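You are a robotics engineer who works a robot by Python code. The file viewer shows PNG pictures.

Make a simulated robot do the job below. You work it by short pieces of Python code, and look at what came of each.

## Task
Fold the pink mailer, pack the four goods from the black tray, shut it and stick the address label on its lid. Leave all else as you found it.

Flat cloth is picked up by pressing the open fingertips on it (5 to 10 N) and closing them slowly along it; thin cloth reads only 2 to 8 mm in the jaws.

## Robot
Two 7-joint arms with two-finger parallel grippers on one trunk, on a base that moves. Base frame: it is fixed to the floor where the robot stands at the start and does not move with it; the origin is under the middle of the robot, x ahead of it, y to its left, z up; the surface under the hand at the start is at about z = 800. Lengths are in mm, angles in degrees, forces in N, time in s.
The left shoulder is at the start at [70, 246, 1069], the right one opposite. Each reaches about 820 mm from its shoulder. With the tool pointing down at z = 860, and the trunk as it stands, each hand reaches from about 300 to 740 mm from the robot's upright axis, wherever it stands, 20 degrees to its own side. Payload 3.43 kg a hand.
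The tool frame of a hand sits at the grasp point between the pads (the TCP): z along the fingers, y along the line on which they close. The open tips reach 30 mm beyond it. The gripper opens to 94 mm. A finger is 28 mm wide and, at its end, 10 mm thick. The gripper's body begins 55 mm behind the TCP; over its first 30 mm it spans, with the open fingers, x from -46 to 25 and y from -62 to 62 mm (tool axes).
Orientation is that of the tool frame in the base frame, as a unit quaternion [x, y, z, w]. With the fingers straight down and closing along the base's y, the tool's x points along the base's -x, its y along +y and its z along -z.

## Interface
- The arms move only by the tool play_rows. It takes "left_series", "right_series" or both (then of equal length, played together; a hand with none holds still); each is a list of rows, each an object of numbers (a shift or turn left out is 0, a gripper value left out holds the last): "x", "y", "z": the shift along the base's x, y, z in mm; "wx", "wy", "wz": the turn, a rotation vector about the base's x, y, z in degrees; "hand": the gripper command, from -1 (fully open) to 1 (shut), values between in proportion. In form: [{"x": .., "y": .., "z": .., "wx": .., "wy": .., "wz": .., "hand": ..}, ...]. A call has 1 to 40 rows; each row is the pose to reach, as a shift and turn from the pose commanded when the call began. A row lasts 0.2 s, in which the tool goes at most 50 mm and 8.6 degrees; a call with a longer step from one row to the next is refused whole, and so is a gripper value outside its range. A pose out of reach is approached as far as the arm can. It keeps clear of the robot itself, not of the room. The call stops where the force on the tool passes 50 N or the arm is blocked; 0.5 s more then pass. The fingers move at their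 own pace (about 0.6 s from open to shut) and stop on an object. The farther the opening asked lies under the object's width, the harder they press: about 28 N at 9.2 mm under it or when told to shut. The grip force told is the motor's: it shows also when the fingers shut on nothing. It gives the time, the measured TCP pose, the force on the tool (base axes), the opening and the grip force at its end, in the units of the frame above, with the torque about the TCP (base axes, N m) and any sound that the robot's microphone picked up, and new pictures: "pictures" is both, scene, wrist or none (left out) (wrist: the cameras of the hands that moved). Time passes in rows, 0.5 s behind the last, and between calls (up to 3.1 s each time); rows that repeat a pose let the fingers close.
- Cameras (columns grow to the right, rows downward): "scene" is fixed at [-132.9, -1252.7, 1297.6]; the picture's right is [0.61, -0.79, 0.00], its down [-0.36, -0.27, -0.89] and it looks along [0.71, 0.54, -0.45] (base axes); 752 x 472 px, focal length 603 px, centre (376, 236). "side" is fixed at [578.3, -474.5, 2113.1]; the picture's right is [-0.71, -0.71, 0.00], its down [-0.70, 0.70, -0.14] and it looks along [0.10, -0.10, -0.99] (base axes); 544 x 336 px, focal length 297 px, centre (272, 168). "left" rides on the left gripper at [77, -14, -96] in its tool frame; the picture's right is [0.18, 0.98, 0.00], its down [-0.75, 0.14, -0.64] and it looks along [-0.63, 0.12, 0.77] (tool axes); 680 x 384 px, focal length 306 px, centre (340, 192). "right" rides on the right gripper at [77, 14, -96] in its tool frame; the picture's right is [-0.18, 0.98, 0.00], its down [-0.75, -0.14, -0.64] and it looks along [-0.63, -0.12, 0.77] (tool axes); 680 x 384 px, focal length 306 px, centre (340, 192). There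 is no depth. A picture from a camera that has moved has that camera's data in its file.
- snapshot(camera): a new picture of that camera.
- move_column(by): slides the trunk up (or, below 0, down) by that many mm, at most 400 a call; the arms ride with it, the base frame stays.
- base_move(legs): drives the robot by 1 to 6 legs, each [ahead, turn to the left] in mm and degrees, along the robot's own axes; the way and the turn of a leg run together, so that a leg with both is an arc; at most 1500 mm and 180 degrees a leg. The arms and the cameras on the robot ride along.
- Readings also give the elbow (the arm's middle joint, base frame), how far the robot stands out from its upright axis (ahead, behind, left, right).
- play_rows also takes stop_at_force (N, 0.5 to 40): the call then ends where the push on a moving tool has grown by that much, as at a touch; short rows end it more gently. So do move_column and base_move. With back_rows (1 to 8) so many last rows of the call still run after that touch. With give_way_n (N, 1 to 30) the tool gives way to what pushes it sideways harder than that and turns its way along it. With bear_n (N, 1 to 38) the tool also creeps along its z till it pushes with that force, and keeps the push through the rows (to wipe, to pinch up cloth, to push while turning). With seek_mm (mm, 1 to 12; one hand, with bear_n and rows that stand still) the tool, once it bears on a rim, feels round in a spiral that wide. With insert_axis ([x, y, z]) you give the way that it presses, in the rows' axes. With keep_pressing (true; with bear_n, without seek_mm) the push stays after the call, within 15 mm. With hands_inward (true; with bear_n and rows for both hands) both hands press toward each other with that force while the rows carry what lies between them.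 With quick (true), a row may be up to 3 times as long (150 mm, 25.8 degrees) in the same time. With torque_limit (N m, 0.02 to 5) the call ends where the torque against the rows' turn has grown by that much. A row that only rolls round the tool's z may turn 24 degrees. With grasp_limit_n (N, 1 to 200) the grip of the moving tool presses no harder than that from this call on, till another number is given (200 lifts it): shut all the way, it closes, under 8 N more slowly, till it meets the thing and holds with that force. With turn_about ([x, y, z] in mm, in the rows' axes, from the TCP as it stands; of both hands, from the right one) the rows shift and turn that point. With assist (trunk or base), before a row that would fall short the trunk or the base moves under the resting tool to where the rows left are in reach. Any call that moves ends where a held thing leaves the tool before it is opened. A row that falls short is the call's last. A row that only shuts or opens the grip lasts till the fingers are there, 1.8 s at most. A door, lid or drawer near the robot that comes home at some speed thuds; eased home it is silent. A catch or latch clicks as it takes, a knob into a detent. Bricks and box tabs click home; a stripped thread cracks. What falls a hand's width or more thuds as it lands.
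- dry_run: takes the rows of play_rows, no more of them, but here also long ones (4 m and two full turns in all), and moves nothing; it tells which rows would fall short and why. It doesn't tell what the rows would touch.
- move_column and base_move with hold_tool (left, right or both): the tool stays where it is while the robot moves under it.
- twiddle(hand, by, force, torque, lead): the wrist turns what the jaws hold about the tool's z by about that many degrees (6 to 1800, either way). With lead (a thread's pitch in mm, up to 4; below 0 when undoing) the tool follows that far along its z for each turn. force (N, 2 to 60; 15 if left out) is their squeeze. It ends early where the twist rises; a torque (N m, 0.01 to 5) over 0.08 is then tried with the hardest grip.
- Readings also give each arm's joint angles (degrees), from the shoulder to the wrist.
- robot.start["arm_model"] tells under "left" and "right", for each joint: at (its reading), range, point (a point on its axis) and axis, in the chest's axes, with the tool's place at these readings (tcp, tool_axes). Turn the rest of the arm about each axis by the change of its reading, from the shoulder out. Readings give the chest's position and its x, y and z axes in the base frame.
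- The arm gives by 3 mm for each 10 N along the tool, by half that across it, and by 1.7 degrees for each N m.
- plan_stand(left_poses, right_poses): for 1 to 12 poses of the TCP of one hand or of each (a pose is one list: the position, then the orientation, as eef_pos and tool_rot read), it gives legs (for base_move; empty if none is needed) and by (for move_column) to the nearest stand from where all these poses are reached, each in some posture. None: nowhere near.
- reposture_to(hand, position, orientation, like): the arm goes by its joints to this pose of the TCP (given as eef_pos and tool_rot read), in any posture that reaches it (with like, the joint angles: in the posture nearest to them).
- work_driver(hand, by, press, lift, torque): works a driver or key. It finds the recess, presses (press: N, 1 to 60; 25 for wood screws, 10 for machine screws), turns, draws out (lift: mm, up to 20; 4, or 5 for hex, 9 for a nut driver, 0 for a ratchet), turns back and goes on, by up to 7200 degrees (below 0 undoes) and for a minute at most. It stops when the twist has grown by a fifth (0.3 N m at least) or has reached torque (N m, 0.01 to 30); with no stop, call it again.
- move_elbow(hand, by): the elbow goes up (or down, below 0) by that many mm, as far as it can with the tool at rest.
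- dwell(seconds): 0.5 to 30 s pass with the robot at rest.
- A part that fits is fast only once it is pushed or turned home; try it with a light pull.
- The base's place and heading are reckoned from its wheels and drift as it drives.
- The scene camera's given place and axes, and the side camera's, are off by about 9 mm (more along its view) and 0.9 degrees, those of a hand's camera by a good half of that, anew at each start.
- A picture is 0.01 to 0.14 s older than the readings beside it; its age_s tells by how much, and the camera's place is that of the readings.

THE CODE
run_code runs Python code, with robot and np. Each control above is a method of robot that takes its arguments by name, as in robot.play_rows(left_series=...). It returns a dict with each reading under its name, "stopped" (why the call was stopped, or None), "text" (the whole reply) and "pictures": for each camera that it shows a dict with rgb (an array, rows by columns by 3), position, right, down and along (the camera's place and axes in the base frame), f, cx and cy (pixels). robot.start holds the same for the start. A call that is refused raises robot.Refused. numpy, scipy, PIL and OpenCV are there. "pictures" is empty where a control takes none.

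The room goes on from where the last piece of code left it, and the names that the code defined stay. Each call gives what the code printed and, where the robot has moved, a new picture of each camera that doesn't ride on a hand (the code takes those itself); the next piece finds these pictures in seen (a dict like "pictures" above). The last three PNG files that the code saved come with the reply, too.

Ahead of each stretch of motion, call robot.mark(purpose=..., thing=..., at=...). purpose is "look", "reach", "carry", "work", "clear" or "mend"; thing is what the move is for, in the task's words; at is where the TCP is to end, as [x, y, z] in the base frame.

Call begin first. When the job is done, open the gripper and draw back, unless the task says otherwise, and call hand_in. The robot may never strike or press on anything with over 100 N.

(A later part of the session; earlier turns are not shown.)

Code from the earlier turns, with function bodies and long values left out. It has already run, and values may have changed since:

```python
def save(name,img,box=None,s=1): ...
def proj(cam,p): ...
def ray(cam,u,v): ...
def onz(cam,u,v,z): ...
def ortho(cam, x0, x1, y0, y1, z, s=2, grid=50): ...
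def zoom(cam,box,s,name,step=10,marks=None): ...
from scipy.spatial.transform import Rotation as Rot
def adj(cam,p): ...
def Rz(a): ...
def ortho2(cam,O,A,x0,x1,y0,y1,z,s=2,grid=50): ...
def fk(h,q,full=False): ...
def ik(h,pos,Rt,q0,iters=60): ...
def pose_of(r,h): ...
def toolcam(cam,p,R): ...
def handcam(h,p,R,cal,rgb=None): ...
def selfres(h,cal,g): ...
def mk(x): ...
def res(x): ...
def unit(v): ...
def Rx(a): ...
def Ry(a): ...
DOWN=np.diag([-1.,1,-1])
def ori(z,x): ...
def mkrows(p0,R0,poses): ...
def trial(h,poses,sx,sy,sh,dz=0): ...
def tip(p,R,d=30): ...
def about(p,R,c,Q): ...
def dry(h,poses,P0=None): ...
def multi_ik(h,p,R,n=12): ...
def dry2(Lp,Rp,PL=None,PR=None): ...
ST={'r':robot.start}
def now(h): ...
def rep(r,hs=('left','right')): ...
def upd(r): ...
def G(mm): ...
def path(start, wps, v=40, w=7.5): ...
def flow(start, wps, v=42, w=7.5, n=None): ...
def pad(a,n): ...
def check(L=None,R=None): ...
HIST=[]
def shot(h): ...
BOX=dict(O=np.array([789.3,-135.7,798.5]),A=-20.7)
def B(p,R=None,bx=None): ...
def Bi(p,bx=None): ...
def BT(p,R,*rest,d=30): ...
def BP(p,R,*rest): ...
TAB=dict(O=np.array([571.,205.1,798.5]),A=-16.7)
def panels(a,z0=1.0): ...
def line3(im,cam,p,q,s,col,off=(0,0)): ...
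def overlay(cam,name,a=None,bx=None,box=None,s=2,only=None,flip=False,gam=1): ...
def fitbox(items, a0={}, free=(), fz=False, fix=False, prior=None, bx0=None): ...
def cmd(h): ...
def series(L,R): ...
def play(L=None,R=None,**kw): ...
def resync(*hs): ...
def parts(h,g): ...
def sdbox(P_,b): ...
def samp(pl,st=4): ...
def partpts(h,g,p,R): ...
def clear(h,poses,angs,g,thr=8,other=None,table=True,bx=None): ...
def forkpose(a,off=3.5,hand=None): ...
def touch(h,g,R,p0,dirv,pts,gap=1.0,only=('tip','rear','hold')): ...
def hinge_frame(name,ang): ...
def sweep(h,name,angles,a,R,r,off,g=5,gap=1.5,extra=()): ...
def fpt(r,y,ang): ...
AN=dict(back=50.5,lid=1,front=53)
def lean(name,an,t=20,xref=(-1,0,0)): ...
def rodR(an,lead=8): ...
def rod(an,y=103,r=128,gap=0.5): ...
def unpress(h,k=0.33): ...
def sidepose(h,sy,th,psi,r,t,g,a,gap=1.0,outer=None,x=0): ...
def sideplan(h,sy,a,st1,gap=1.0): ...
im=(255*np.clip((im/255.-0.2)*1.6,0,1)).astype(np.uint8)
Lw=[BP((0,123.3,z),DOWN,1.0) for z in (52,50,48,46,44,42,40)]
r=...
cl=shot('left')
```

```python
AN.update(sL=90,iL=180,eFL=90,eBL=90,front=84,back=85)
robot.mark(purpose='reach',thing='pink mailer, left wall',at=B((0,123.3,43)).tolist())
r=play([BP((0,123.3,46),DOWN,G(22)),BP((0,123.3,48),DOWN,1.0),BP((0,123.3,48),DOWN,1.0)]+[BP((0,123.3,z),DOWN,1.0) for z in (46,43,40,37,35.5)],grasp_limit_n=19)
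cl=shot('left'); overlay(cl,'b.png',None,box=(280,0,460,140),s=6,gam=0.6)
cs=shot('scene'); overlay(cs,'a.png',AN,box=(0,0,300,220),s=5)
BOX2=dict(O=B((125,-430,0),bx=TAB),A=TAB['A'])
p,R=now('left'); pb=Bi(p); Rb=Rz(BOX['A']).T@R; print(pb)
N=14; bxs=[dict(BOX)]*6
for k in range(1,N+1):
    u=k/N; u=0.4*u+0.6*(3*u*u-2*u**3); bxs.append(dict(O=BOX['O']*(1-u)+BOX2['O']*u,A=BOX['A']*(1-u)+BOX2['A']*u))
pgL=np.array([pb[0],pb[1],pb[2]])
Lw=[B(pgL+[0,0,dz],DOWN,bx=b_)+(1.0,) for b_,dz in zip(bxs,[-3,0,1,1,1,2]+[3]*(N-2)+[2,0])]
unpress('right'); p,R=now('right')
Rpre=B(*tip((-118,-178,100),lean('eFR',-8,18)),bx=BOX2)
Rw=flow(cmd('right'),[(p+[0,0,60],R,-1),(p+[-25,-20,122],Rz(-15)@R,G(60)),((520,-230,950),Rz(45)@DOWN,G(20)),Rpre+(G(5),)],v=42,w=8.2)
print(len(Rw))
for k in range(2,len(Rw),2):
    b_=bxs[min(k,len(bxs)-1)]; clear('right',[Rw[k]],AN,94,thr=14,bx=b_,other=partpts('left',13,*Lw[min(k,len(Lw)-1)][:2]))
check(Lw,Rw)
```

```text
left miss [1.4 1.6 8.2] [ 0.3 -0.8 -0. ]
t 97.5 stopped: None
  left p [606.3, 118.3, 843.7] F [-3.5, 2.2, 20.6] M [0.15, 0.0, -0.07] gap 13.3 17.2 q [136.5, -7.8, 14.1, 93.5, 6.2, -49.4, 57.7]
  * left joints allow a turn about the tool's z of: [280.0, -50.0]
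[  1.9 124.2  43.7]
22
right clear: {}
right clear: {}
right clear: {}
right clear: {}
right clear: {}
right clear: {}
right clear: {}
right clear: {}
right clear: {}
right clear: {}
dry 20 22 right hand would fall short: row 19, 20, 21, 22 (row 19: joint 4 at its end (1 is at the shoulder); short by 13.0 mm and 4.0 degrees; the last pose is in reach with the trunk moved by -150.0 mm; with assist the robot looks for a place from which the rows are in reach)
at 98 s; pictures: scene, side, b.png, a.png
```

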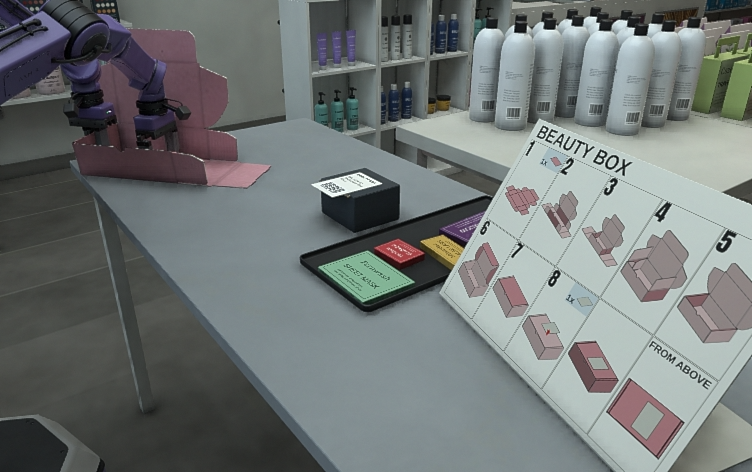

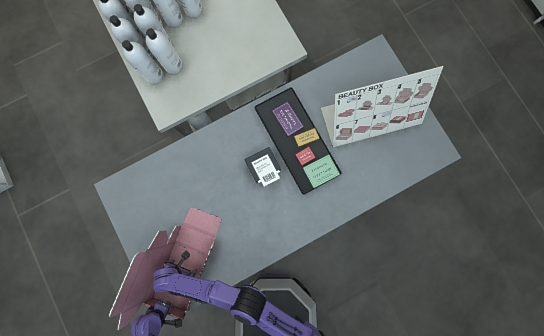

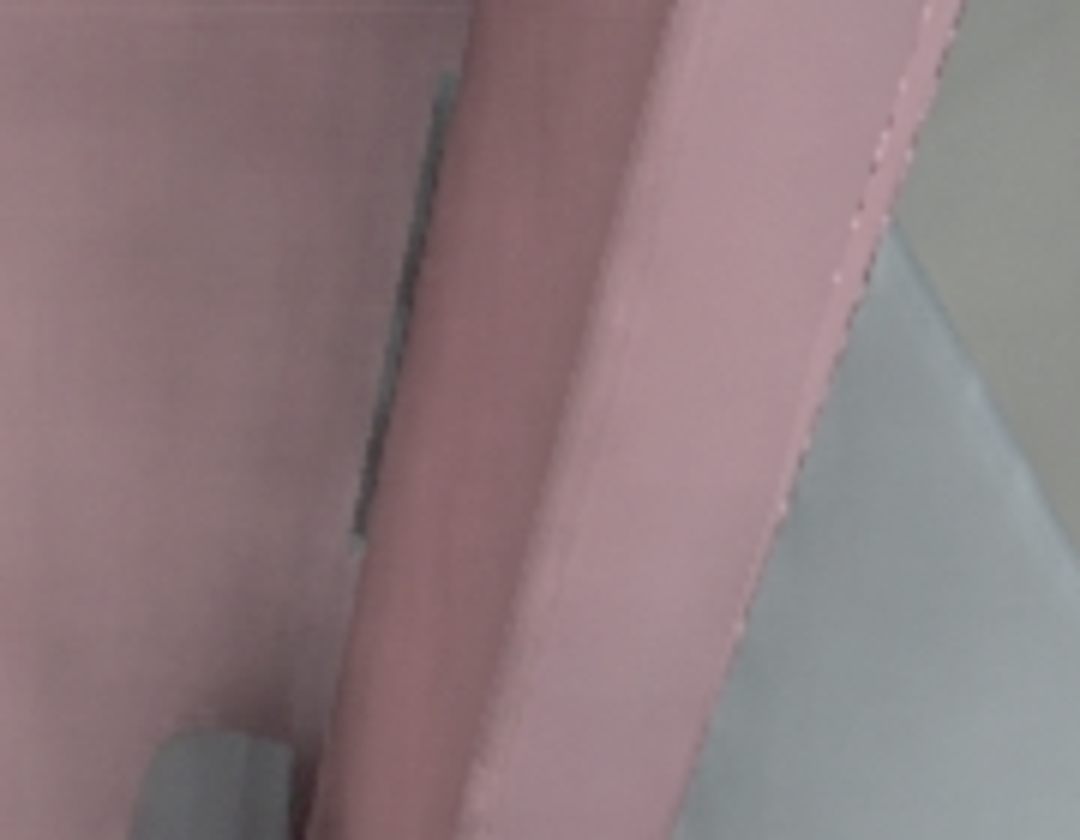

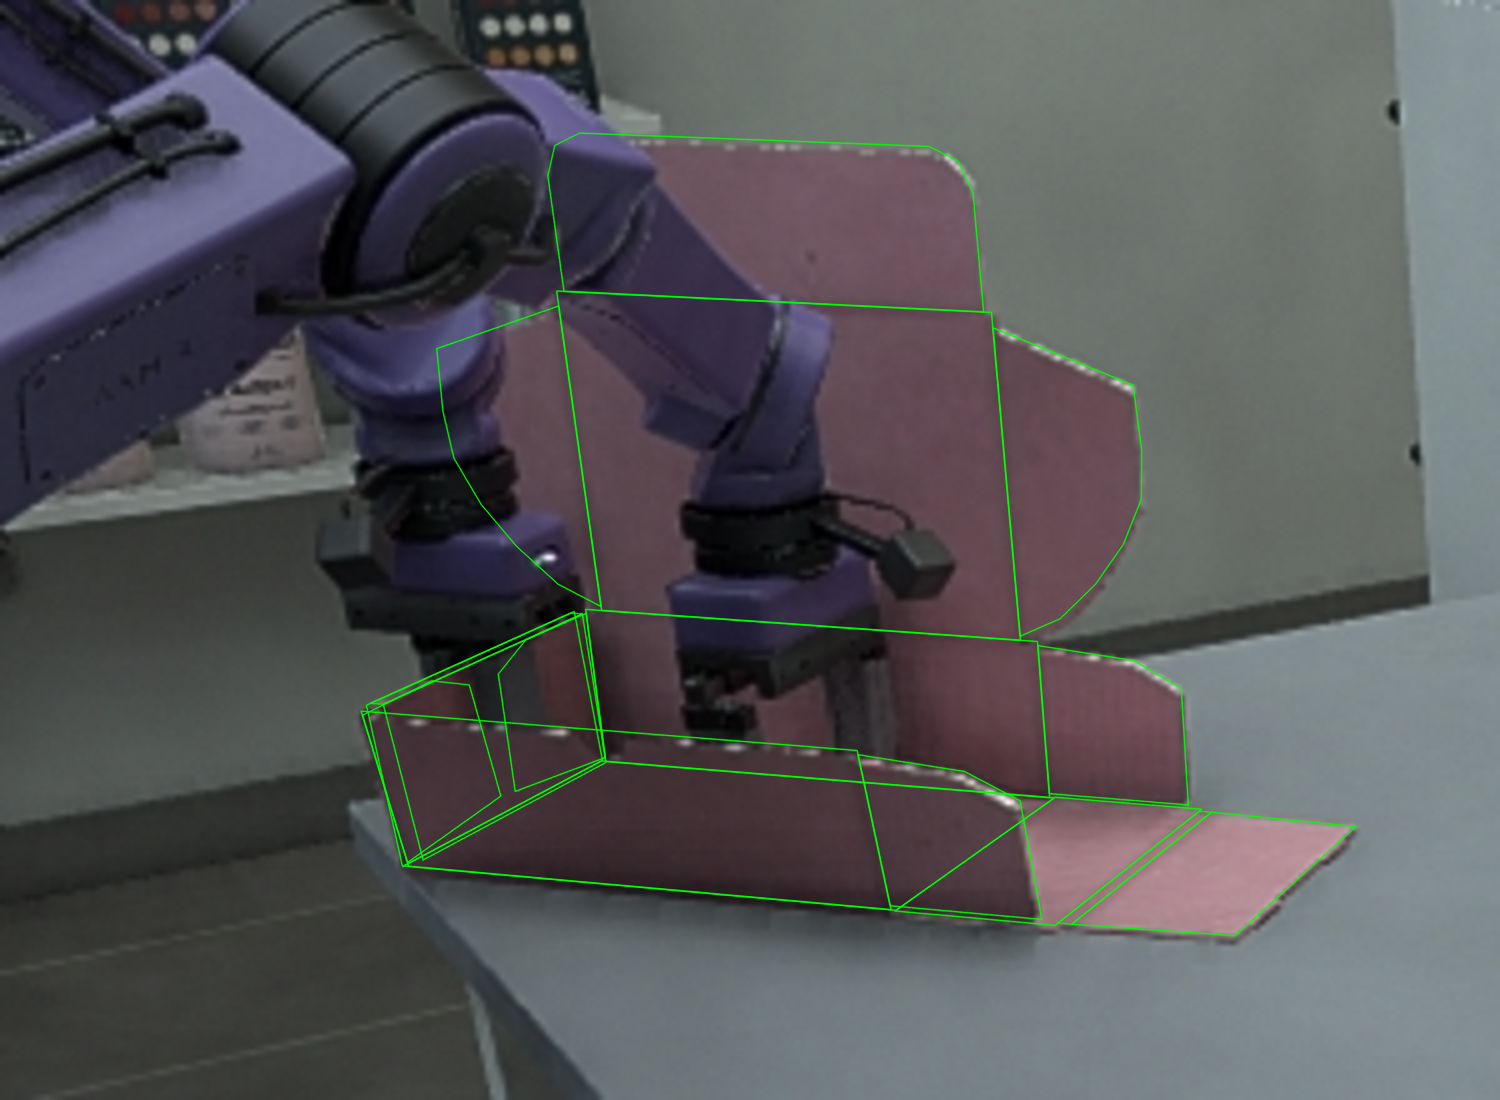

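```python
sc=shot('scene'); sd=shot('side')
save('sc.png',sc['rgb'],s=2); save('sd.png',sd['rgb'],s=2.5)
for i,(p,R,hh) in enumerate(Lw): print('L',i,np.round(p,1),round(hh,2),np.round(R[:,0],2))
for i,(p,R,hh) in enumerate(Rw): print('R',i,np.round(p,1),round(hh,2),np.round(R[:,2],2),np.round(R[:,0],2))
```

```text
L 0 [606.3 118.3 840.7] 1.0 [-0.9 -0.4  0. ]
L 1 [606.3 118.3 843.7] 1.0 [-0.9 -0.4  0. ]
L 2 [606.3 118.3 844.7] 1.0 [-0.9 -0.4  0. ]
L 3 [606.3 118.3 844.7] 1.0 [-0.9 -0.4  0. ]
L 4 [606.3 118.3 844.7] 1.0 [-0.9 -0.4  0. ]
L 5 [606.3 118.3 845.7] 1.0 [-0.9 -0.4  0. ]
L 6 [606.1 110.4 846.7] 1.0 [-0.9 -0.4  0. ]
L 7 [605.8  98.9 846.7] 1.0 [-0.9 -0.3  0. ]
L 8 [605.5  84.4 846.7] 1.0 [-0.9 -0.3  0. ]
L 9 [605.3  67.3 846.7] 1.0 [-1.  -0.2  0. ]
L 10 [605.1  48.  846.7] 1.0 [-1.  -0.2  0. ]
L 11 [605.1  27.  846.7] 1.0 [-1.  -0.1  0. ]
L 12 [605.1   4.9 846.7] 1.0 [-1.  -0.1  0. ]
L 13 [605.1 -17.8 846.7] 1.0 [-1.  0.  0.]
L 14 [605.1 -40.4 846.7] 1.0 [-1.   0.1  0. ]
L 15 [605.1 -62.1 846.7] 1.0 [-1.   0.1  0. ]
L 16 [605.1 -82.1 846.7] 1.0 [-1.   0.2  0. ]
L 17 [604.9 -99.8 846.7] 1.0 [-1.   0.2  0. ]
L 18 [ 604.8 -114.1  845.7] 1.0 [-1.   0.3  0. ]
L 19 [ 604.7 -124.2  843.7] 1.0 [-1.   0.3  0. ]
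R 0 [672.5 -29.8 849.9] -1 [ 0. -0. -1.] [ 0.4 -0.9  0. ]
R 1 [672.5 -29.8 877.2] -1 [ 0. -0. -1.] [ 0.4 -0.9  0. ]
R 2 [671.3 -30.7 905.4] -0.28 [ 0. -0. -1.] [ 0.3 -0.9  0. ]
R 3 [660.9 -38.5 938.3] -0.28 [ 0. -0. -1.] [ 0.2 -1.   0. ]
R 4 [646.9 -50.4 954.6] 0.57 [ 0. -0. -1.] [ 0.1 -1.   0. ]
R 5 [632.8 -65.9 954.5] 0.57 [ 0. -0. -1.] [ 0. -1.  0.]
R 6 [616.4 -87.6 954.2] 0.57 [ 0. -0. -1.] [-0.1 -1.   0. ]
R 7 [ 598.3 -114.   953.6] 0.57 [ 0. -0. -1.] [-0.2 -1.   0. ]
R 8 [ 579.2 -143.2  953. ] 0.57 [ 0. -0. -1.] [-0.4 -0.9  0. ]
R 9 [ 559.7 -173.2  952.1] 0.57 [ 0. -0. -1.] [-0.5 -0.9  0. ]
R 10 [ 540.7 -201.6  951.2] 0.57 [ 0. -0. -1.] [-0.6 -0.8  0. ]
R 11 [ 523.  -226.2  950.2] 0.57 [ 0. -0. -1.] [-0.7 -0.7  0. ]
R 12 [ 506.7 -246.8  949. ] 0.89 [ 0.  0. -1.] [-0.8 -0.6 -0. ]
R 13 [ 490.9 -266.4  947.4] 0.89 [ 0.1 -0.  -1. ] [-0.8 -0.5 -0.1]
R 14 [ 475.8 -284.9  945.5] 0.89 [ 0.1 -0.  -1. ] [-0.9 -0.4 -0.1]
R 15 [ 461.4 -302.2  943.3] 0.89 [ 0.1 -0.  -1. ] [-0.9 -0.3 -0.1]
R 16 [ 447.9 -318.1  940.9] 0.89 [ 0.2 -0.  -1. ] [-1.  -0.2 -0.2]
R 17 [ 435.2 -332.6  938.4] 0.89 [ 0.2 -0.1 -1. ] [-1.  -0.1 -0.2]
R 18 [ 423.5 -345.6  935.8] 0.89 [ 0.2 -0.1 -1. ] [-1.   0.  -0.2]
R 19 [ 412.8 -357.   933.3] 0.89 [ 0.2 -0.1 -1. ] [-1.   0.1 -0.3]
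R 20 [ 403.1 -366.9  930.8] 0.89 [ 0.3 -0.1 -1. ] [-0.9  0.2 -0.3]
R 21 [ 394.6 -375.4  928.5] 0.89 [ 0.3 -0.1 -0.9] [-0.9  0.3 -0.3]
at 98 s; pictures: sc.png, sd.png
```

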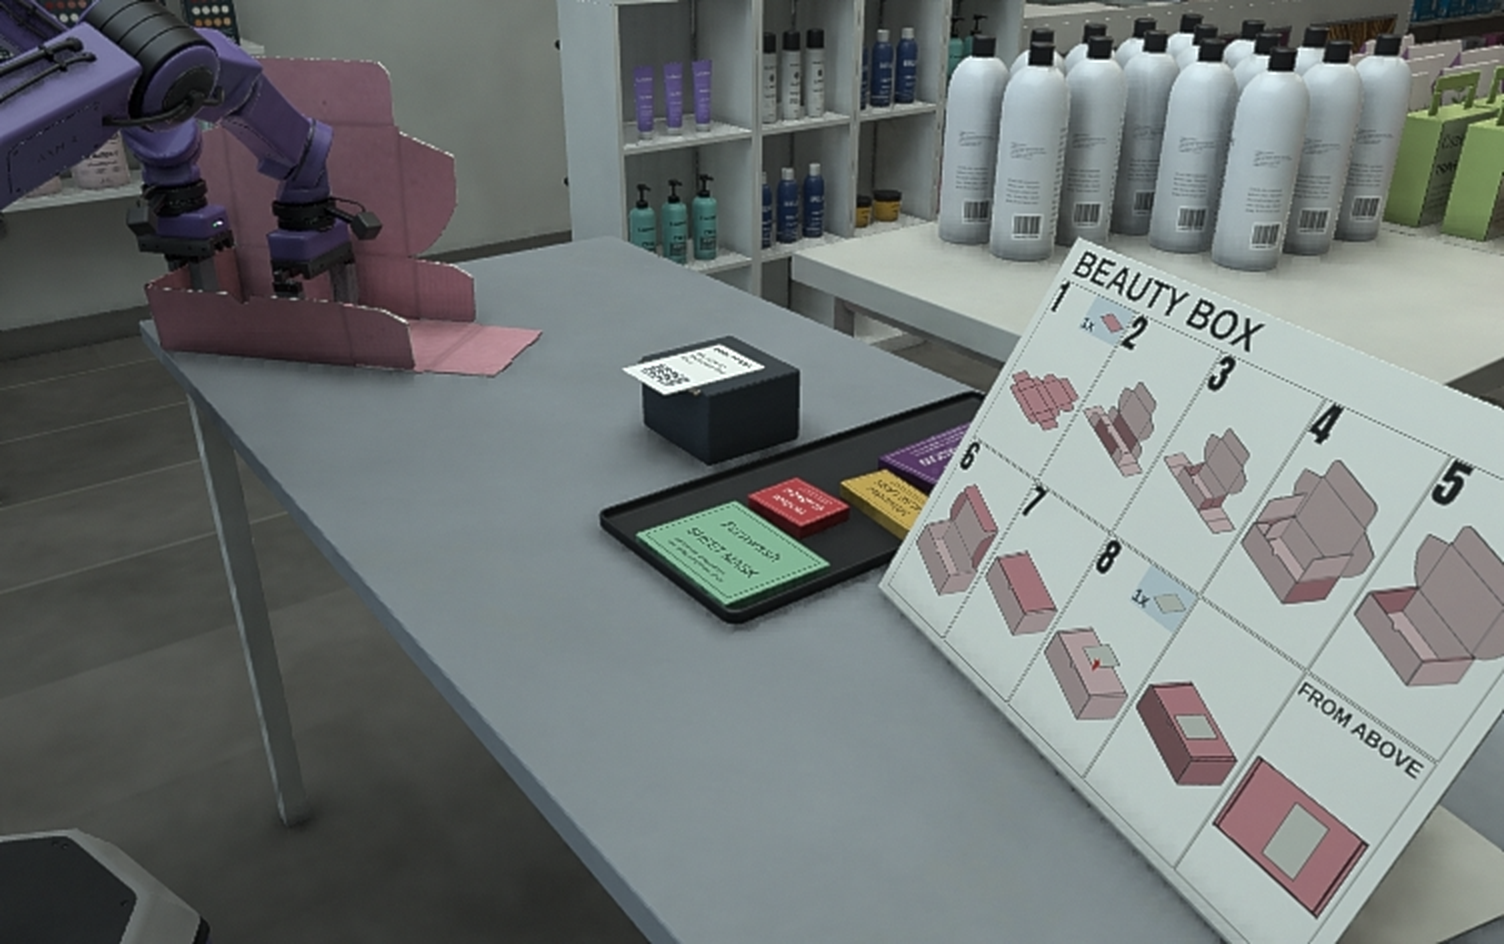

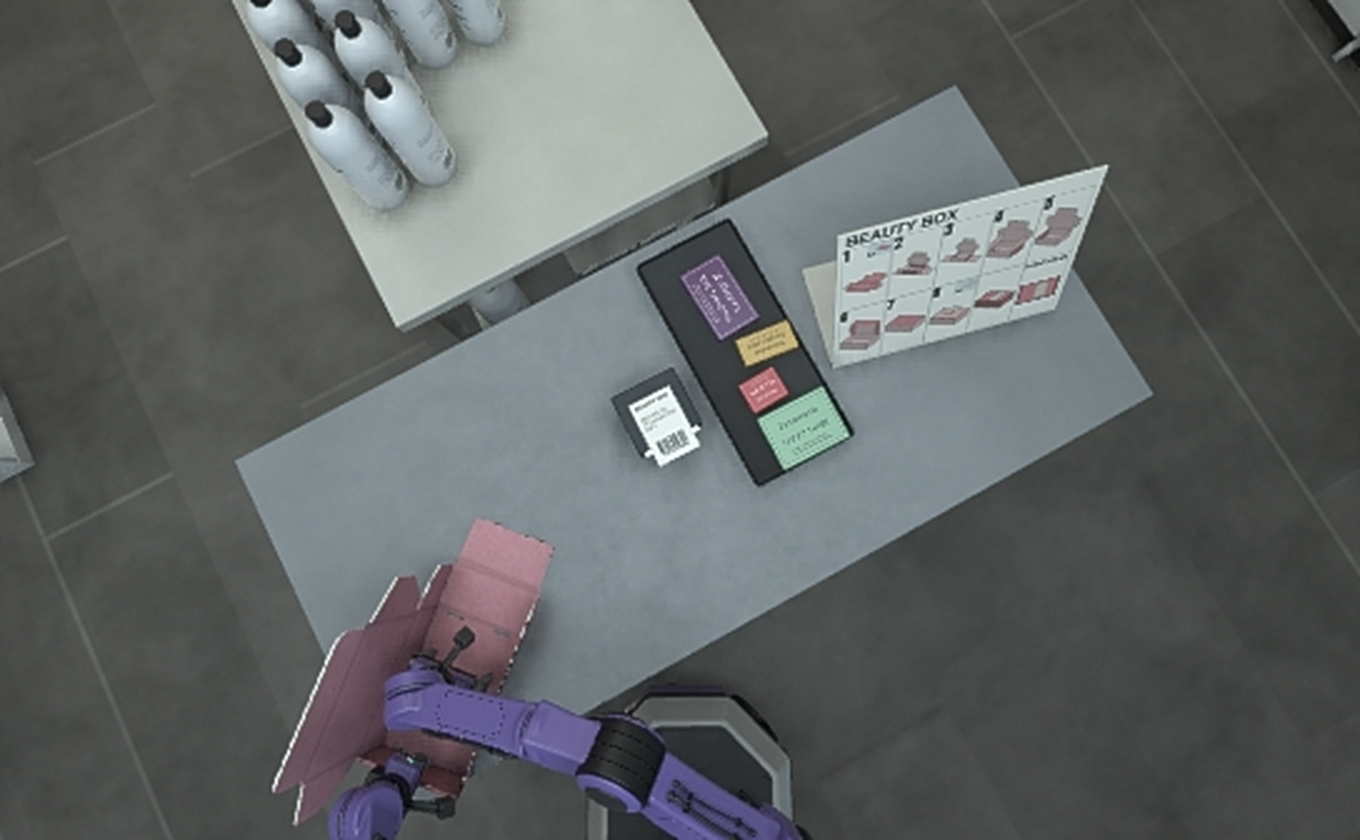

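```python
print(ST['r']['text'])
def T(x,y,z=0): return B((x,y,z),bx=TAB)
def Ti(p): return Bi(p,TAB)
disp=np.array([(811,-536,872),(775,-648,872),(672,-617,872),(708,-505,872)],float)
lab=np.array([(669.7,-513.8,874),(648.1,-584.9,874),(757.1,-620.3,874),(779.5,-546.9,874)],float)
def prism(top,z0,st=6):
    P=[samp(top,st)]
    for i in range(len(top)):
        a,b=top[i],top[(i+1)%len(top)]; P.append(samp(np.array([a,b,[b[0],b[1],z0],[a[0],a[1],z0]]),st))
    return np.concatenate(P)
trayp=np.array([T(185,-805,15),T(645,-805,15),T(645,-1000,15),T(185,-1000,15)])
OBS=np.concatenate([prism(disp,800),samp(lab,5),prism(trayp,800,8)])
print(OBS.shape,np.round([Ti(p) for p in lab]),np.round([Ti(p) for p in disp]))
BOX1=dict(BOX); BOX=BOX2
aF=[0,12,26,42,58,74,90,106,122,136]
RF=[Rz(0)@Rx(14)@DOWN for a in aF]
SF,AF=sweep('right','eFR',aF,AN,RF,60,np.array([0,0,36.]))
for s in SF: print(np.round(Bi(s[0]),1))
clear('right',SF,AF,5,other=OBS)
a2={**AN,'eFR':90}
aB=[0,12,26,42,58,74,90,106,122,136]
RB=[Rz(10-30*a/136)@Rx(45)@DOWN for a in aB]
SB,AB=sweep('right','eBR',aB,a2,RB,60,np.array([0,0,36.]))
for s in SB: print(np.round(Bi(s[0]),1),np.round(Bi(s[0]+30*s[1][:,2]),1))
clear('right',SB,AB,5,other=OBS,thr=15)
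BOX=BOX1
```

```text
clock: 97.5
left_eef_pos: [606.3, 118.3, 843.7]
left_tool_rot: [-0.21, 0.978, 0.001, 0.007]
left_force: [-3.5, 2.2, 20.6]
left_moment: [0.15, 0.0, -0.07]
left_finger_gap: 13.3
left_finger_force: 17.2
left_joint angles: [136.5, -7.8, 14.1, 93.5, 6.2, -49.4, 57.7]
left_elbow: [372.7, 198.2, 1255.1]
right_eef_pos: [672.5, -29.8, 832.6]
right_tool_rot: [0.834, -0.552, 0.002, 0.0]
right_force: [5.3, -5.3, 27.9]
right_still pressing with: 28
right_moment: [-0.29, 0.37, 0.08]
right_finger_gap: 94.0
right_finger_force: 0.1
right_joint angles: [112.1, -3.0, 38.5, 61.4, -19.1, -73.4, -52.4]
right_elbow: [431.4, -212.8, 1157.7]
left joints allow a turn about the tool's z of: [280.0, -50.0]
trunk travel left (down, up): [-649.0, 191.0]
robot x, y, heading: [84.6, -0.2, -0.2]
stands out: [650.0, 272.0, 309.0, 311.0]
chest position: [79.6, -0.5, 1069.8]
chest axes: [[1.0, -0.0011, 0.0052], [0.0011, 1.0, 0.0008], [-0.0052, -0.0008, 1.0]]
(16630, 3) [[ 301. -660.   74.]
 [ 301. -735.   74.]
 [ 415. -737.   74.]
 [ 416. -660.   74.]] [[ 443. -641.   72.]
 [ 441. -758.   72.]
 [ 333. -758.   72.]
 [ 335. -641.   72.]]
[-102.  -190.3   65.1]
[ -90.4 -194.    65.1]
[ -75.1 -195.1   65.1]
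[ -56.6 -190.8   65.1]
[ -39.1 -179.6   65.1]
[ -26.1 -163.6   65.1]
[ -19.  -143.4   65.1]
[ -17.1 -128.6   65.1]
[ -19.2 -112.7   65.1]
[-25.1 -98.9  65.1]
right clear: {('tip+', 'eFR'): (1.5, 5), ('rear+', 'eFR'): (1.5, 0), ('tip-', 'eFR'): (2.5, 0), ('rear-', 'eFR'): (2.6, 0)}
[ 103.2 -203.9   57.2] [  99.5 -183.    36. ]
[  90.  -207.1   57.2] [  87.2 -186.1   36. ]
[  73.3 -207.4   57.2] [  71.7 -186.2   36. ]
[  54.2 -202.3   57.2] [  53.9 -181.1   36. ]
[  36.8 -191.5   57.2] [  37.8 -170.3   36. ]
[  23.3 -175.6   57.2] [  25.6 -154.5   36. ]
[  15.4 -155.9   57.2] [  19. -135.   36.]
[  13.8 -136.3   57.2] [  18.7 -115.6   36. ]
[  15.9 -121.2   57.2] [  22.1 -100.9   36. ]
[  21.  -108.5   57.2] [ 28.3 -88.6  36. ]
right clear: {('tip+', 'eBR'): (1.6, 0), ('rear+', 'eBR'): (5.8, 0), ('tip-', 'eBR'): (4.2, 0), ('rear-', 'eBR'): (11.0, 0), ('tip+', 'eFR'): (12.2, 7), ('rear+', 'eFR'): (11.6, 8), ('tip-', 'eFR'): (9.8, 8), ('rear-', 'eFR'): (9.7, 8)}
at 98 s; pictures: none, as the robot has not moved
```

```python
Rpre=B((-118,-192,112),RF[0],bx=BOX2)
p0,R0=now('right')
Rw=flow(cmd('right'),[(Rw[1][0],R0,-1),(Rw[3][0],Rw[3][1],G(60)),(Rw[4][0],Rw[4][1],G(20)),(Rw[11][0],Rot.from_matrix(Rx(0)).as_matrix()@Rz(-16.7)@Rz(58)@Rx(4)@DOWN,G(20)),Rpre+(G(5),)],n=20)
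print(len(Rw))
for i,(p,R,hh) in enumerate(Rw): print('R',i,np.round(p,1),round(hh,2),np.round(R[:,2],2),np.round(R[:,0],2))
check(Lw,Rw)
# clearance while box is carried
def boxat(k):
    p,R,_=Lw[min(k,len(Lw)-1)]; A=BOX1['A']+np.degrees(Rot.from_matrix(R@Lw[0][1].T).as_rotvec()[2])
    O=p-Rz(A)@Bi(Lw[0][0],BOX1); O[2]=800; return dict(O=O,A=A)
for k in range(len(Rw)):
    l=Lw[min(k,len(Lw)-1)]
    print(k,end=' '); clear('right',[Rw[k]],AN,(1-Rw[k][2])*47,thr=20,other=np.r_[OBS,partpts('left',13,l[0],l[1])],bx=boxat(k))
print(boxat(30))
```

```text
20
R 0 [672.5 -29.8 853.3] -1 [ 0. -0. -1.] [ 0.4 -0.9  0. ]
R 1 [672.2 -30.1 886.3] -0.28 [ 0. -0. -1.] [ 0.4 -0.9  0. ]
R 2 [665.6 -34.9 924.2] -0.28 [ 0. -0. -1.] [ 0.3 -1.   0. ]
R 3 [653.7 -44.3 950.1] 0.57 [ 0. -0. -1.] [ 0.2 -1.   0. ]
R 4 [637.6 -60.2 954.6] 0.57 [-0. -0. -1.] [ 0.1 -1.   0. ]
R 5 [621.1 -80.3 954.4] 0.57 [-0.  0. -1.] [-0.1 -1.  -0. ]
R 6 [ 603.9 -104.   954. ] 0.57 [-0.  0. -1.] [-0.2 -1.  -0. ]
R 7 [ 586.2 -130.3  953.4] 0.57 [-0.  0. -1.] [-0.3 -0.9 -0. ]
R 8 [ 568.3 -158.1  952.7] 0.57 [-0.  0. -1.] [-0.5 -0.9 -0. ]
R 9 [ 550.3 -186.1  951.8] 0.57 [-0.  0. -1.] [-0.6 -0.8 -0. ]
R 10 [ 532.4 -212.8  950.8] 0.57 [-0.   0.1 -1. ] [-0.7 -0.7 -0. ]
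R 11 [ 514.9 -237.3  949.5] 0.89 [-0.   0.1 -1. ] [-0.8 -0.6 -0. ]
R 12 [ 497.8 -260.7  946.9] 0.89 [-0.   0.1 -1. ] [-0.9 -0.5 -0. ]
R 13 [ 481.2 -283.4  943.2] 0.89 [-0.   0.1 -1. ] [-0.9 -0.4 -0. ]
R 14 [ 465.2 -305.   938.5] 0.89 [-0.   0.1 -1. ] [-1.  -0.2 -0. ]
R 15 [ 449.9 -325.4  933.3] 0.89 [-0.   0.2 -1. ] [-1.  -0.1 -0. ]
R 16 [ 435.6 -344.6  927.8] 0.89 [ 0.   0.2 -1. ] [-1. -0. -0.]
R 17 [ 422.2 -362.3  922.3] 0.89 [ 0.   0.2 -1. ] [-1.   0.1 -0. ]
R 18 [ 410.  -378.3  916.9] 0.89 [ 0.1  0.2 -1. ] [-1.   0.2 -0. ]
R 19 [ 399.  -392.7  912. ] 0.89 [ 0.1  0.2 -1. ] [-1.   0.3  0. ]
dry 20 20 every row is in reach
0 right clear: {('rear-', 'back'): (19.3, 0)}
1 right clear: {}
2 right clear: {}
3 right clear: {}
4 right clear: {}
5 right clear: {}
6 right clear: {}
7 right clear: {}
8 right clear: {}
9 right clear: {}
10 right clear: {}
11 right clear: {}
12 right clear: {}
13 right clear: {}
14 right clear: {}
15 right clear: {}
16 right clear: {}
17 right clear: {}
18 right clear: {}
19 right clear: {}
{'O': array([ 567.2, -242.7,  800. ]), 'A': np.float64(-16.7)}
at 98 s; pictures: scene, side
```

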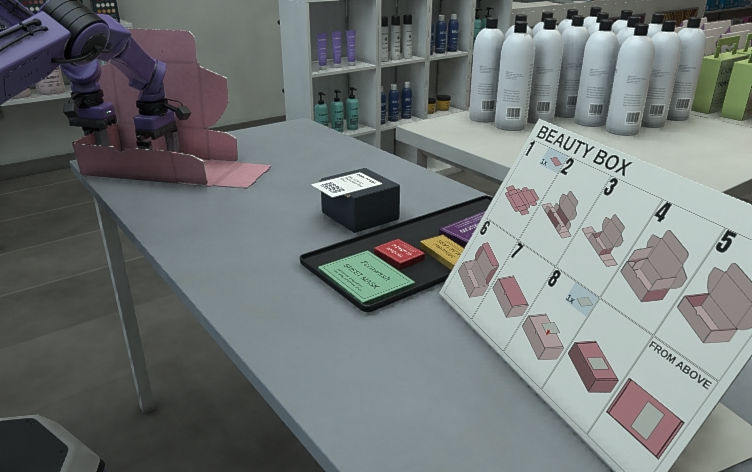

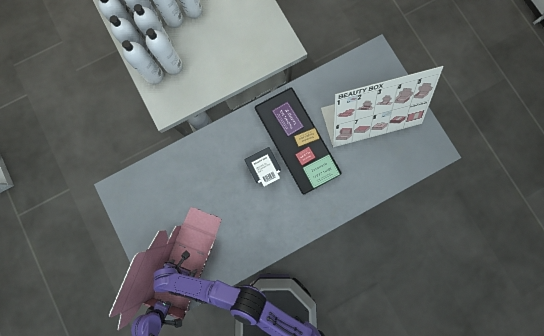

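```python
robot.mark(purpose='carry',thing='pink mailer',at=[float(x) for x in Lw[-1][0]])
r=play(Lw,Rw,grasp_limit_n=200)
BOX=dict(BOX2)
cr=shot('right'); cl=shot('left'); sc=shot('scene')
overlay(cr,'r.png',AN,s=2); overlay(cl,'l.png',AN,s=2); overlay(sc,'s.png',AN,box=(100,0,420,280),s=4)
```

```text
left miss [ 1.3  1.1 -0.3] [-0.2 -0.4  0.3]
right miss [-1.8  2.8 -6.5] [ 0.1 -0.5 -0. ]
t 102.5 stopped: None
  left p [606.0, -123.1, 843.4] F [0.1, 3.0, 4.7] M [-0.08, -0.34, 0.1] gap 13.0 28.2 q [109.6, -19.0, 49.6, 53.8, -21.8, -80.2, 63.2]
  right p [397.2, -389.9, 905.5] F [0.0, 0.2, 0.5] M [-0.01, -0.03, 0.01] gap 6.2 0.1 q [142.6, 122.7, 54.2, 134.8, -37.9, -136.2, 90.5]
  * left joints allow a turn about the tool's z of: [250.0, -30.0]
  * right joints allow a turn about the tool's z of: [100.0, -280.0]
at 103 s; pictures: scene, side, r.png, l.png, s.png
```

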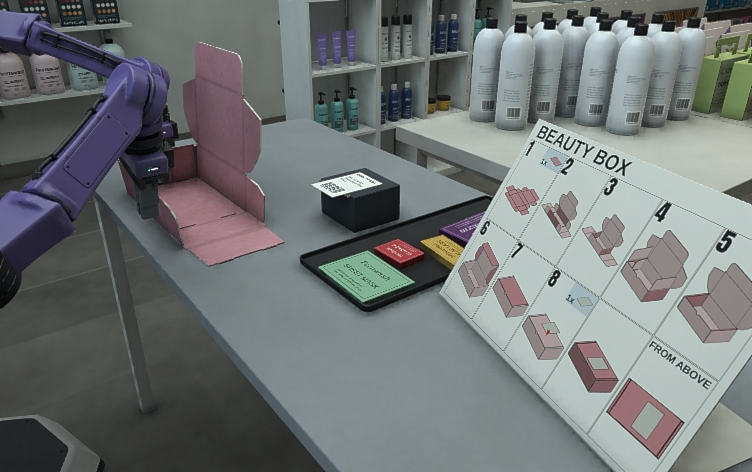

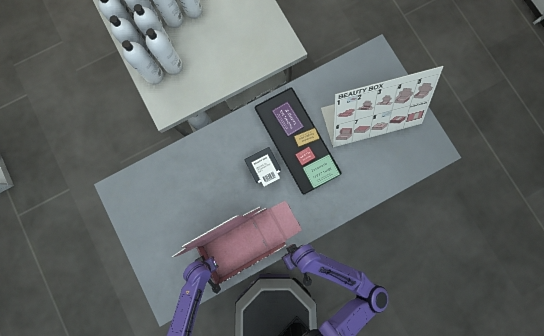

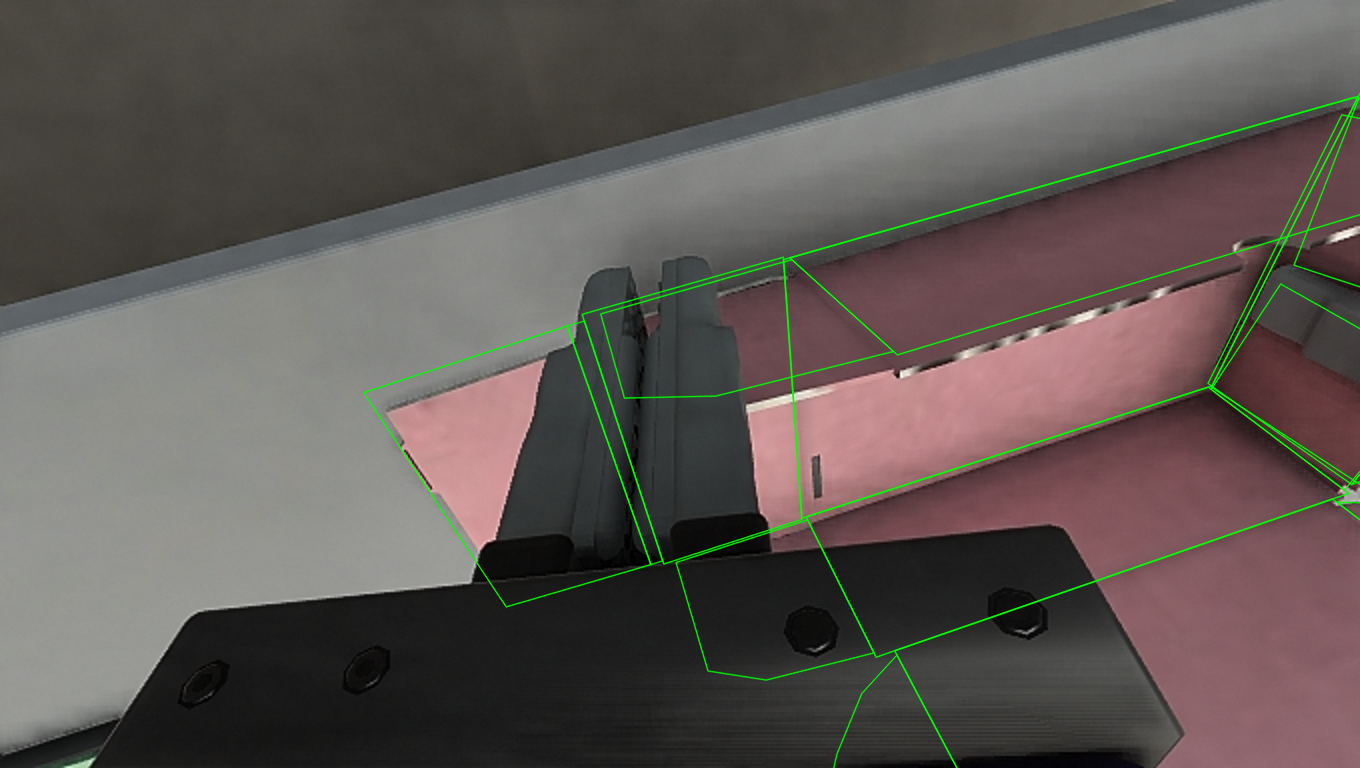

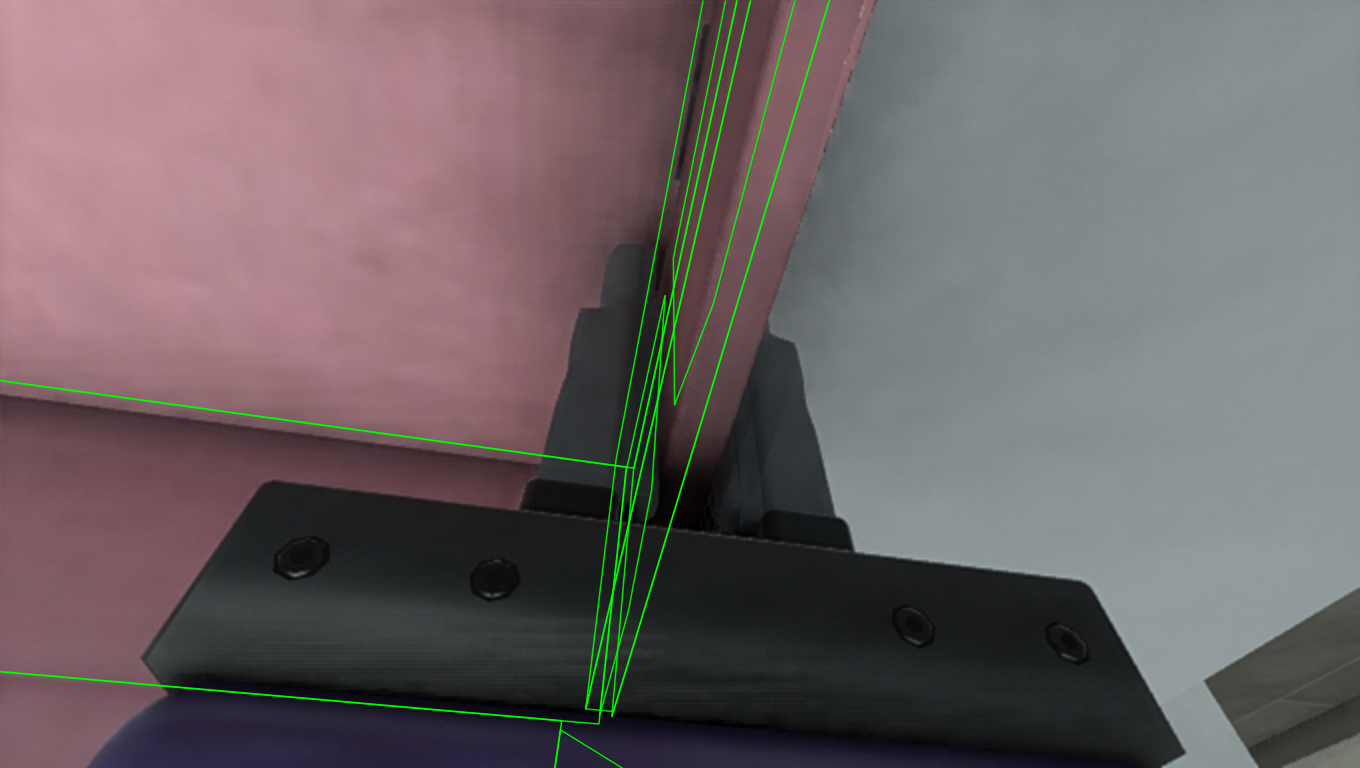

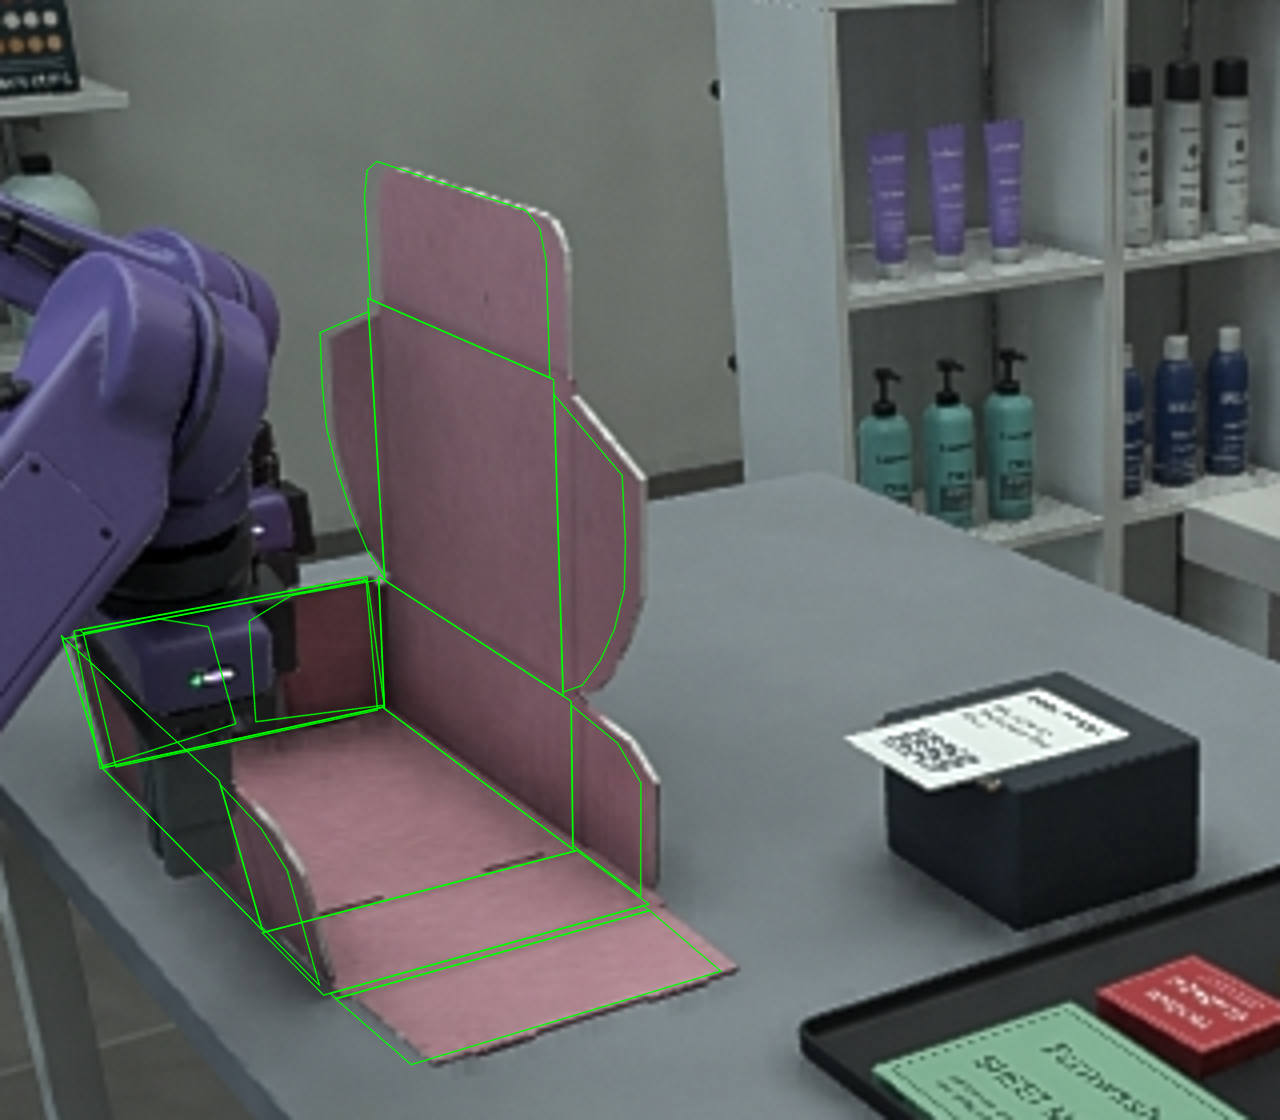

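```python
print(r['text'])
print(robot.start['arm_model']['right'])
zoom(cr,(170,100,460,320),4,'z1.png')
zoom(sc,(100,120,300,280),6,'z2.png')
```

```text
clock: 102.5
left_eef_pos: [606.0, -123.1, 843.4]
left_tool_rot: [0.143, 0.99, -0.001, 0.004]
left_force: [0.1, 3.0, 4.7]
left_moment: [-0.08, -0.34, 0.1]
left_finger_gap: 13.0
left_finger_force: 28.2
left_joint angles: [109.6, -19.0, 49.6, 53.8, -21.8, -80.2, 63.2]
left_elbow: [411.3, 130.0, 1137.0]
right_eef_pos: [397.2, -389.9, 905.5]
right_tool_rot: [0.144, 0.982, 0.122, 0.022]
right_force: [0.0, 0.2, 0.5]
right_moment: [-0.01, -0.03, 0.01]
right_finger_gap: 6.2
right_finger_force: 0.1
right_joint angles: [142.6, 122.7, 54.2, 134.8, -37.9, -136.2, 90.5]
right_elbow: [84.2, -503.1, 947.5]
left joints allow a turn about the tool's z of: [250.0, -30.0]
right joints allow a turn about the tool's z of: [100.0, -280.0]
trunk travel left (down, up): [-649.0, 191.0]
robot x, y, heading: [84.5, -0.2, -0.2]
stands out: [576.0, 272.0, 316.0, 573.0]
chest position: [84.0, 0.1, 1066.9]
chest axes: [[1.0, -0.001, 0.0005], [0.001, 1.0, -0.0004], [-0.0005, 0.0004, 1.0]]
{'at': [169.6, -10.26, -45.62, 105.87, 41.22, -88.81, -22.69], 'range': [[-66.0, 170.0], [-23.0, 147.0], [-147.0, 147.0], [2.0, 144.0], [-164.0, 164.0], [-164.0, 164.0], [-172.0, 172.0]], 'point': [[69.9, -176.9, 0.1], [69.9, -246.1, 0.1], [85.3, -230.6, 84.2], [142.4, -215.4, 280.3], [221.2, -293.6, 279.5], [365.6, -458.6, 219.1], [365.7, -458.6, 164.1]], 'axis': [[0.0, -1.0, 0.0002], [0.9836, 0.0, -0.1804], [0.1775, 0.1782, 0.9678], [0.6806, 0.6881, -0.2515], [0.6352, -0.7253, -0.2654], [-0.3339, -0.7991, -0.5], [0.0002, -0.0003, -1.0]], 'slides': [False, False, False, False, False, False, False], 'tcp': [365.7, -458.6, 29.1], 'tool_axes': [[-1.0, -0.0001, -0.0002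], [-0.0001, 1.0, -0.0003], [0.0002, -0.0003, -1.0]]}
at 103 s; pictures: z1.png, z2.png
```

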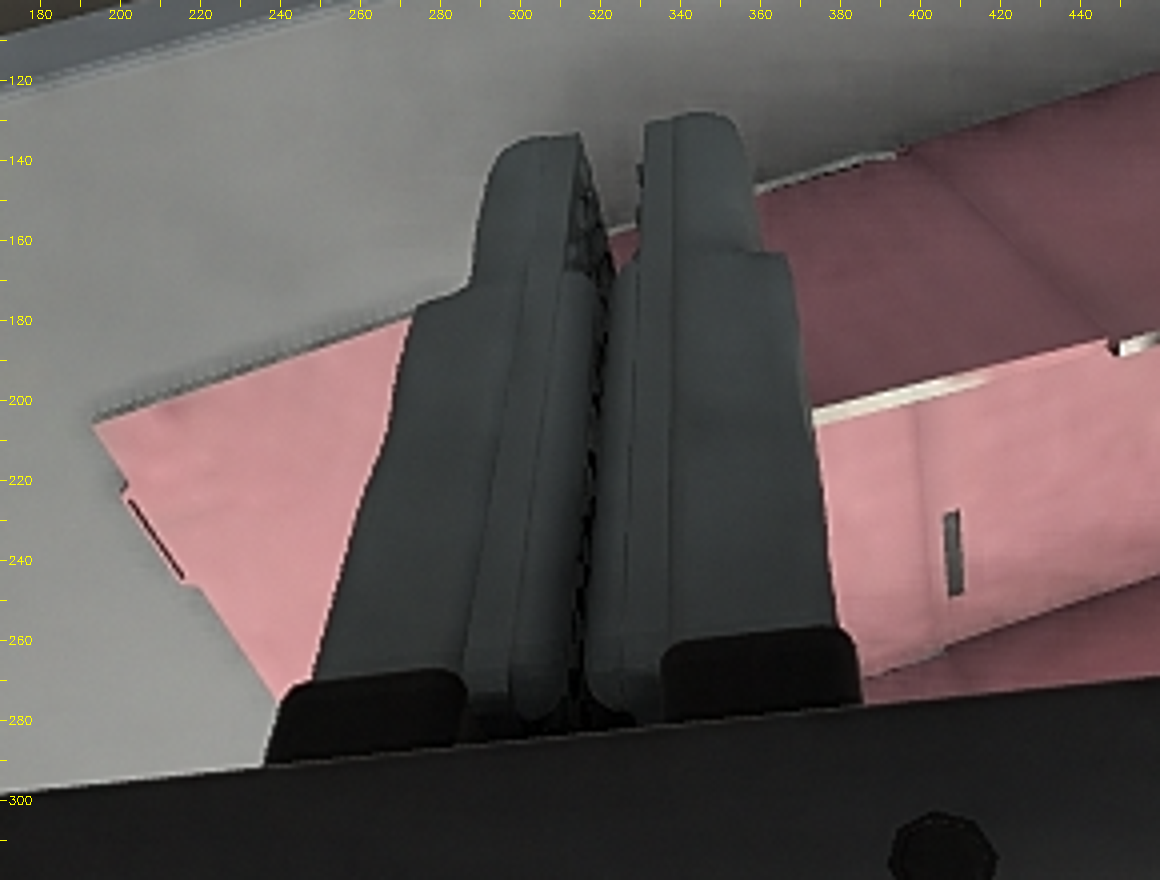

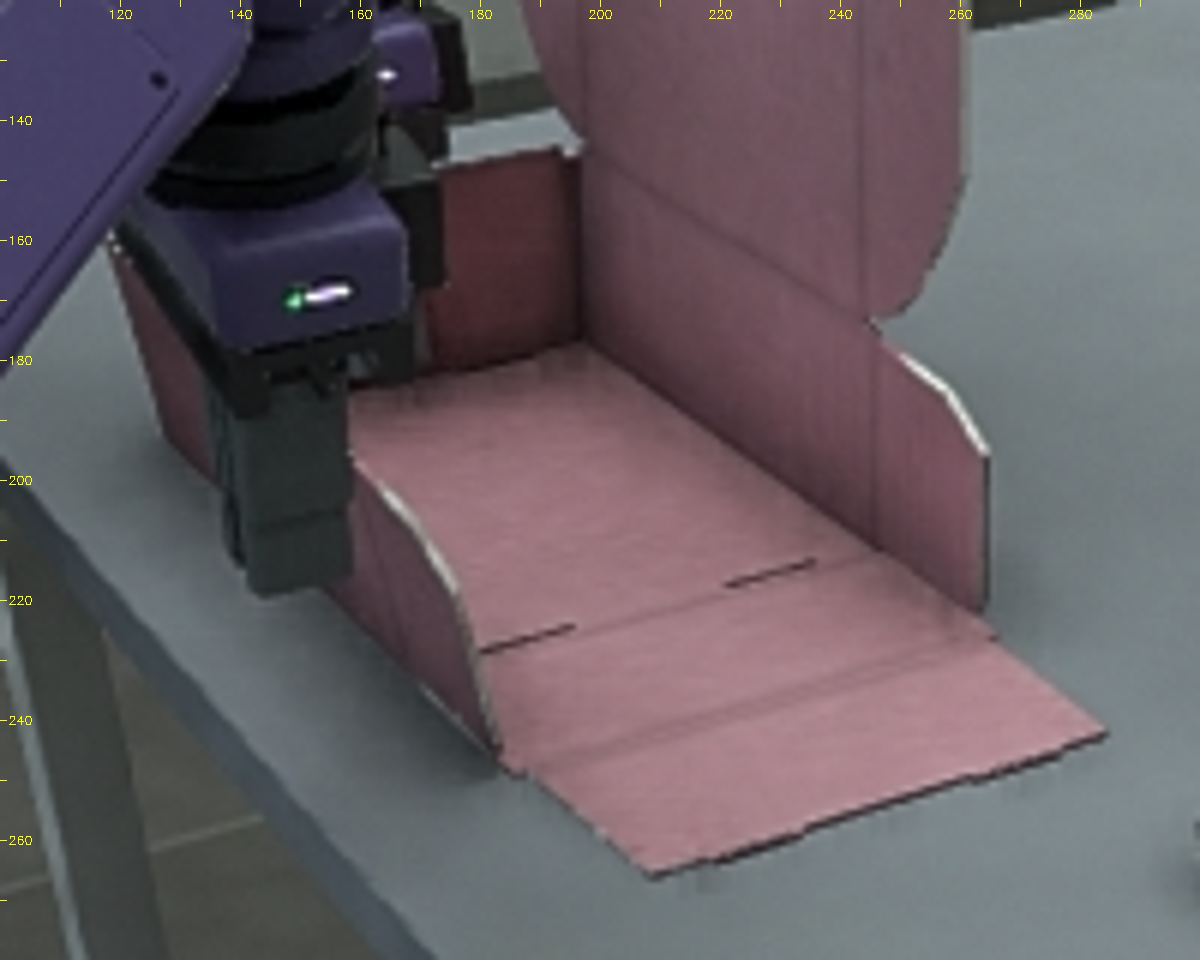

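```python
pn=panels(AN); print(pn['iR'],pn['sR'])
bx,a=fitbox([(sc,('iR',2),(284.5,242.3)),(sc,('iR',1),(208.5,266)),(sc,(78,-124,2.5),(246.3,211.5)),(sc,(127*0-80,126,0),(127,193),2),(cr,('iR',1),(193.5,205.5)),(cr,(-80,-125,0),(394,138),2)],AN,[],fz=True)
print(Bi(now('left')[0],bx))
overlay(cr,'r.png',AN,bx=bx,s=2); overlay(sc,'s.png',AN,bx=bx,box=(100,0,420,280),s=4)
```

```text
[[ -77.  -210.     1. ]
 [ -73.5 -286.5    1. ]
 [  73.5 -286.5    1. ]
 [  77.  -210.     1. ]] [[ -80.  -125.5    1. ]
 [ -80.  -203.5    1. ]
 [  80.  -203.5    1. ]
 [  80.  -125.5    1. ]]
box {'O': array([ 575.6, -241.8,  797.3]), 'A': np.float64(-15.904221342144915)} {}
[[0.4, -0.8], [0.6, -1.0], [0.1, -0.2], [0.9, -0.3], [-0.2, -0.5], [-0.1, -1.5]]
[ -3.3 122.5  46.1]
at 103 s; pictures: r.png, s.png
```

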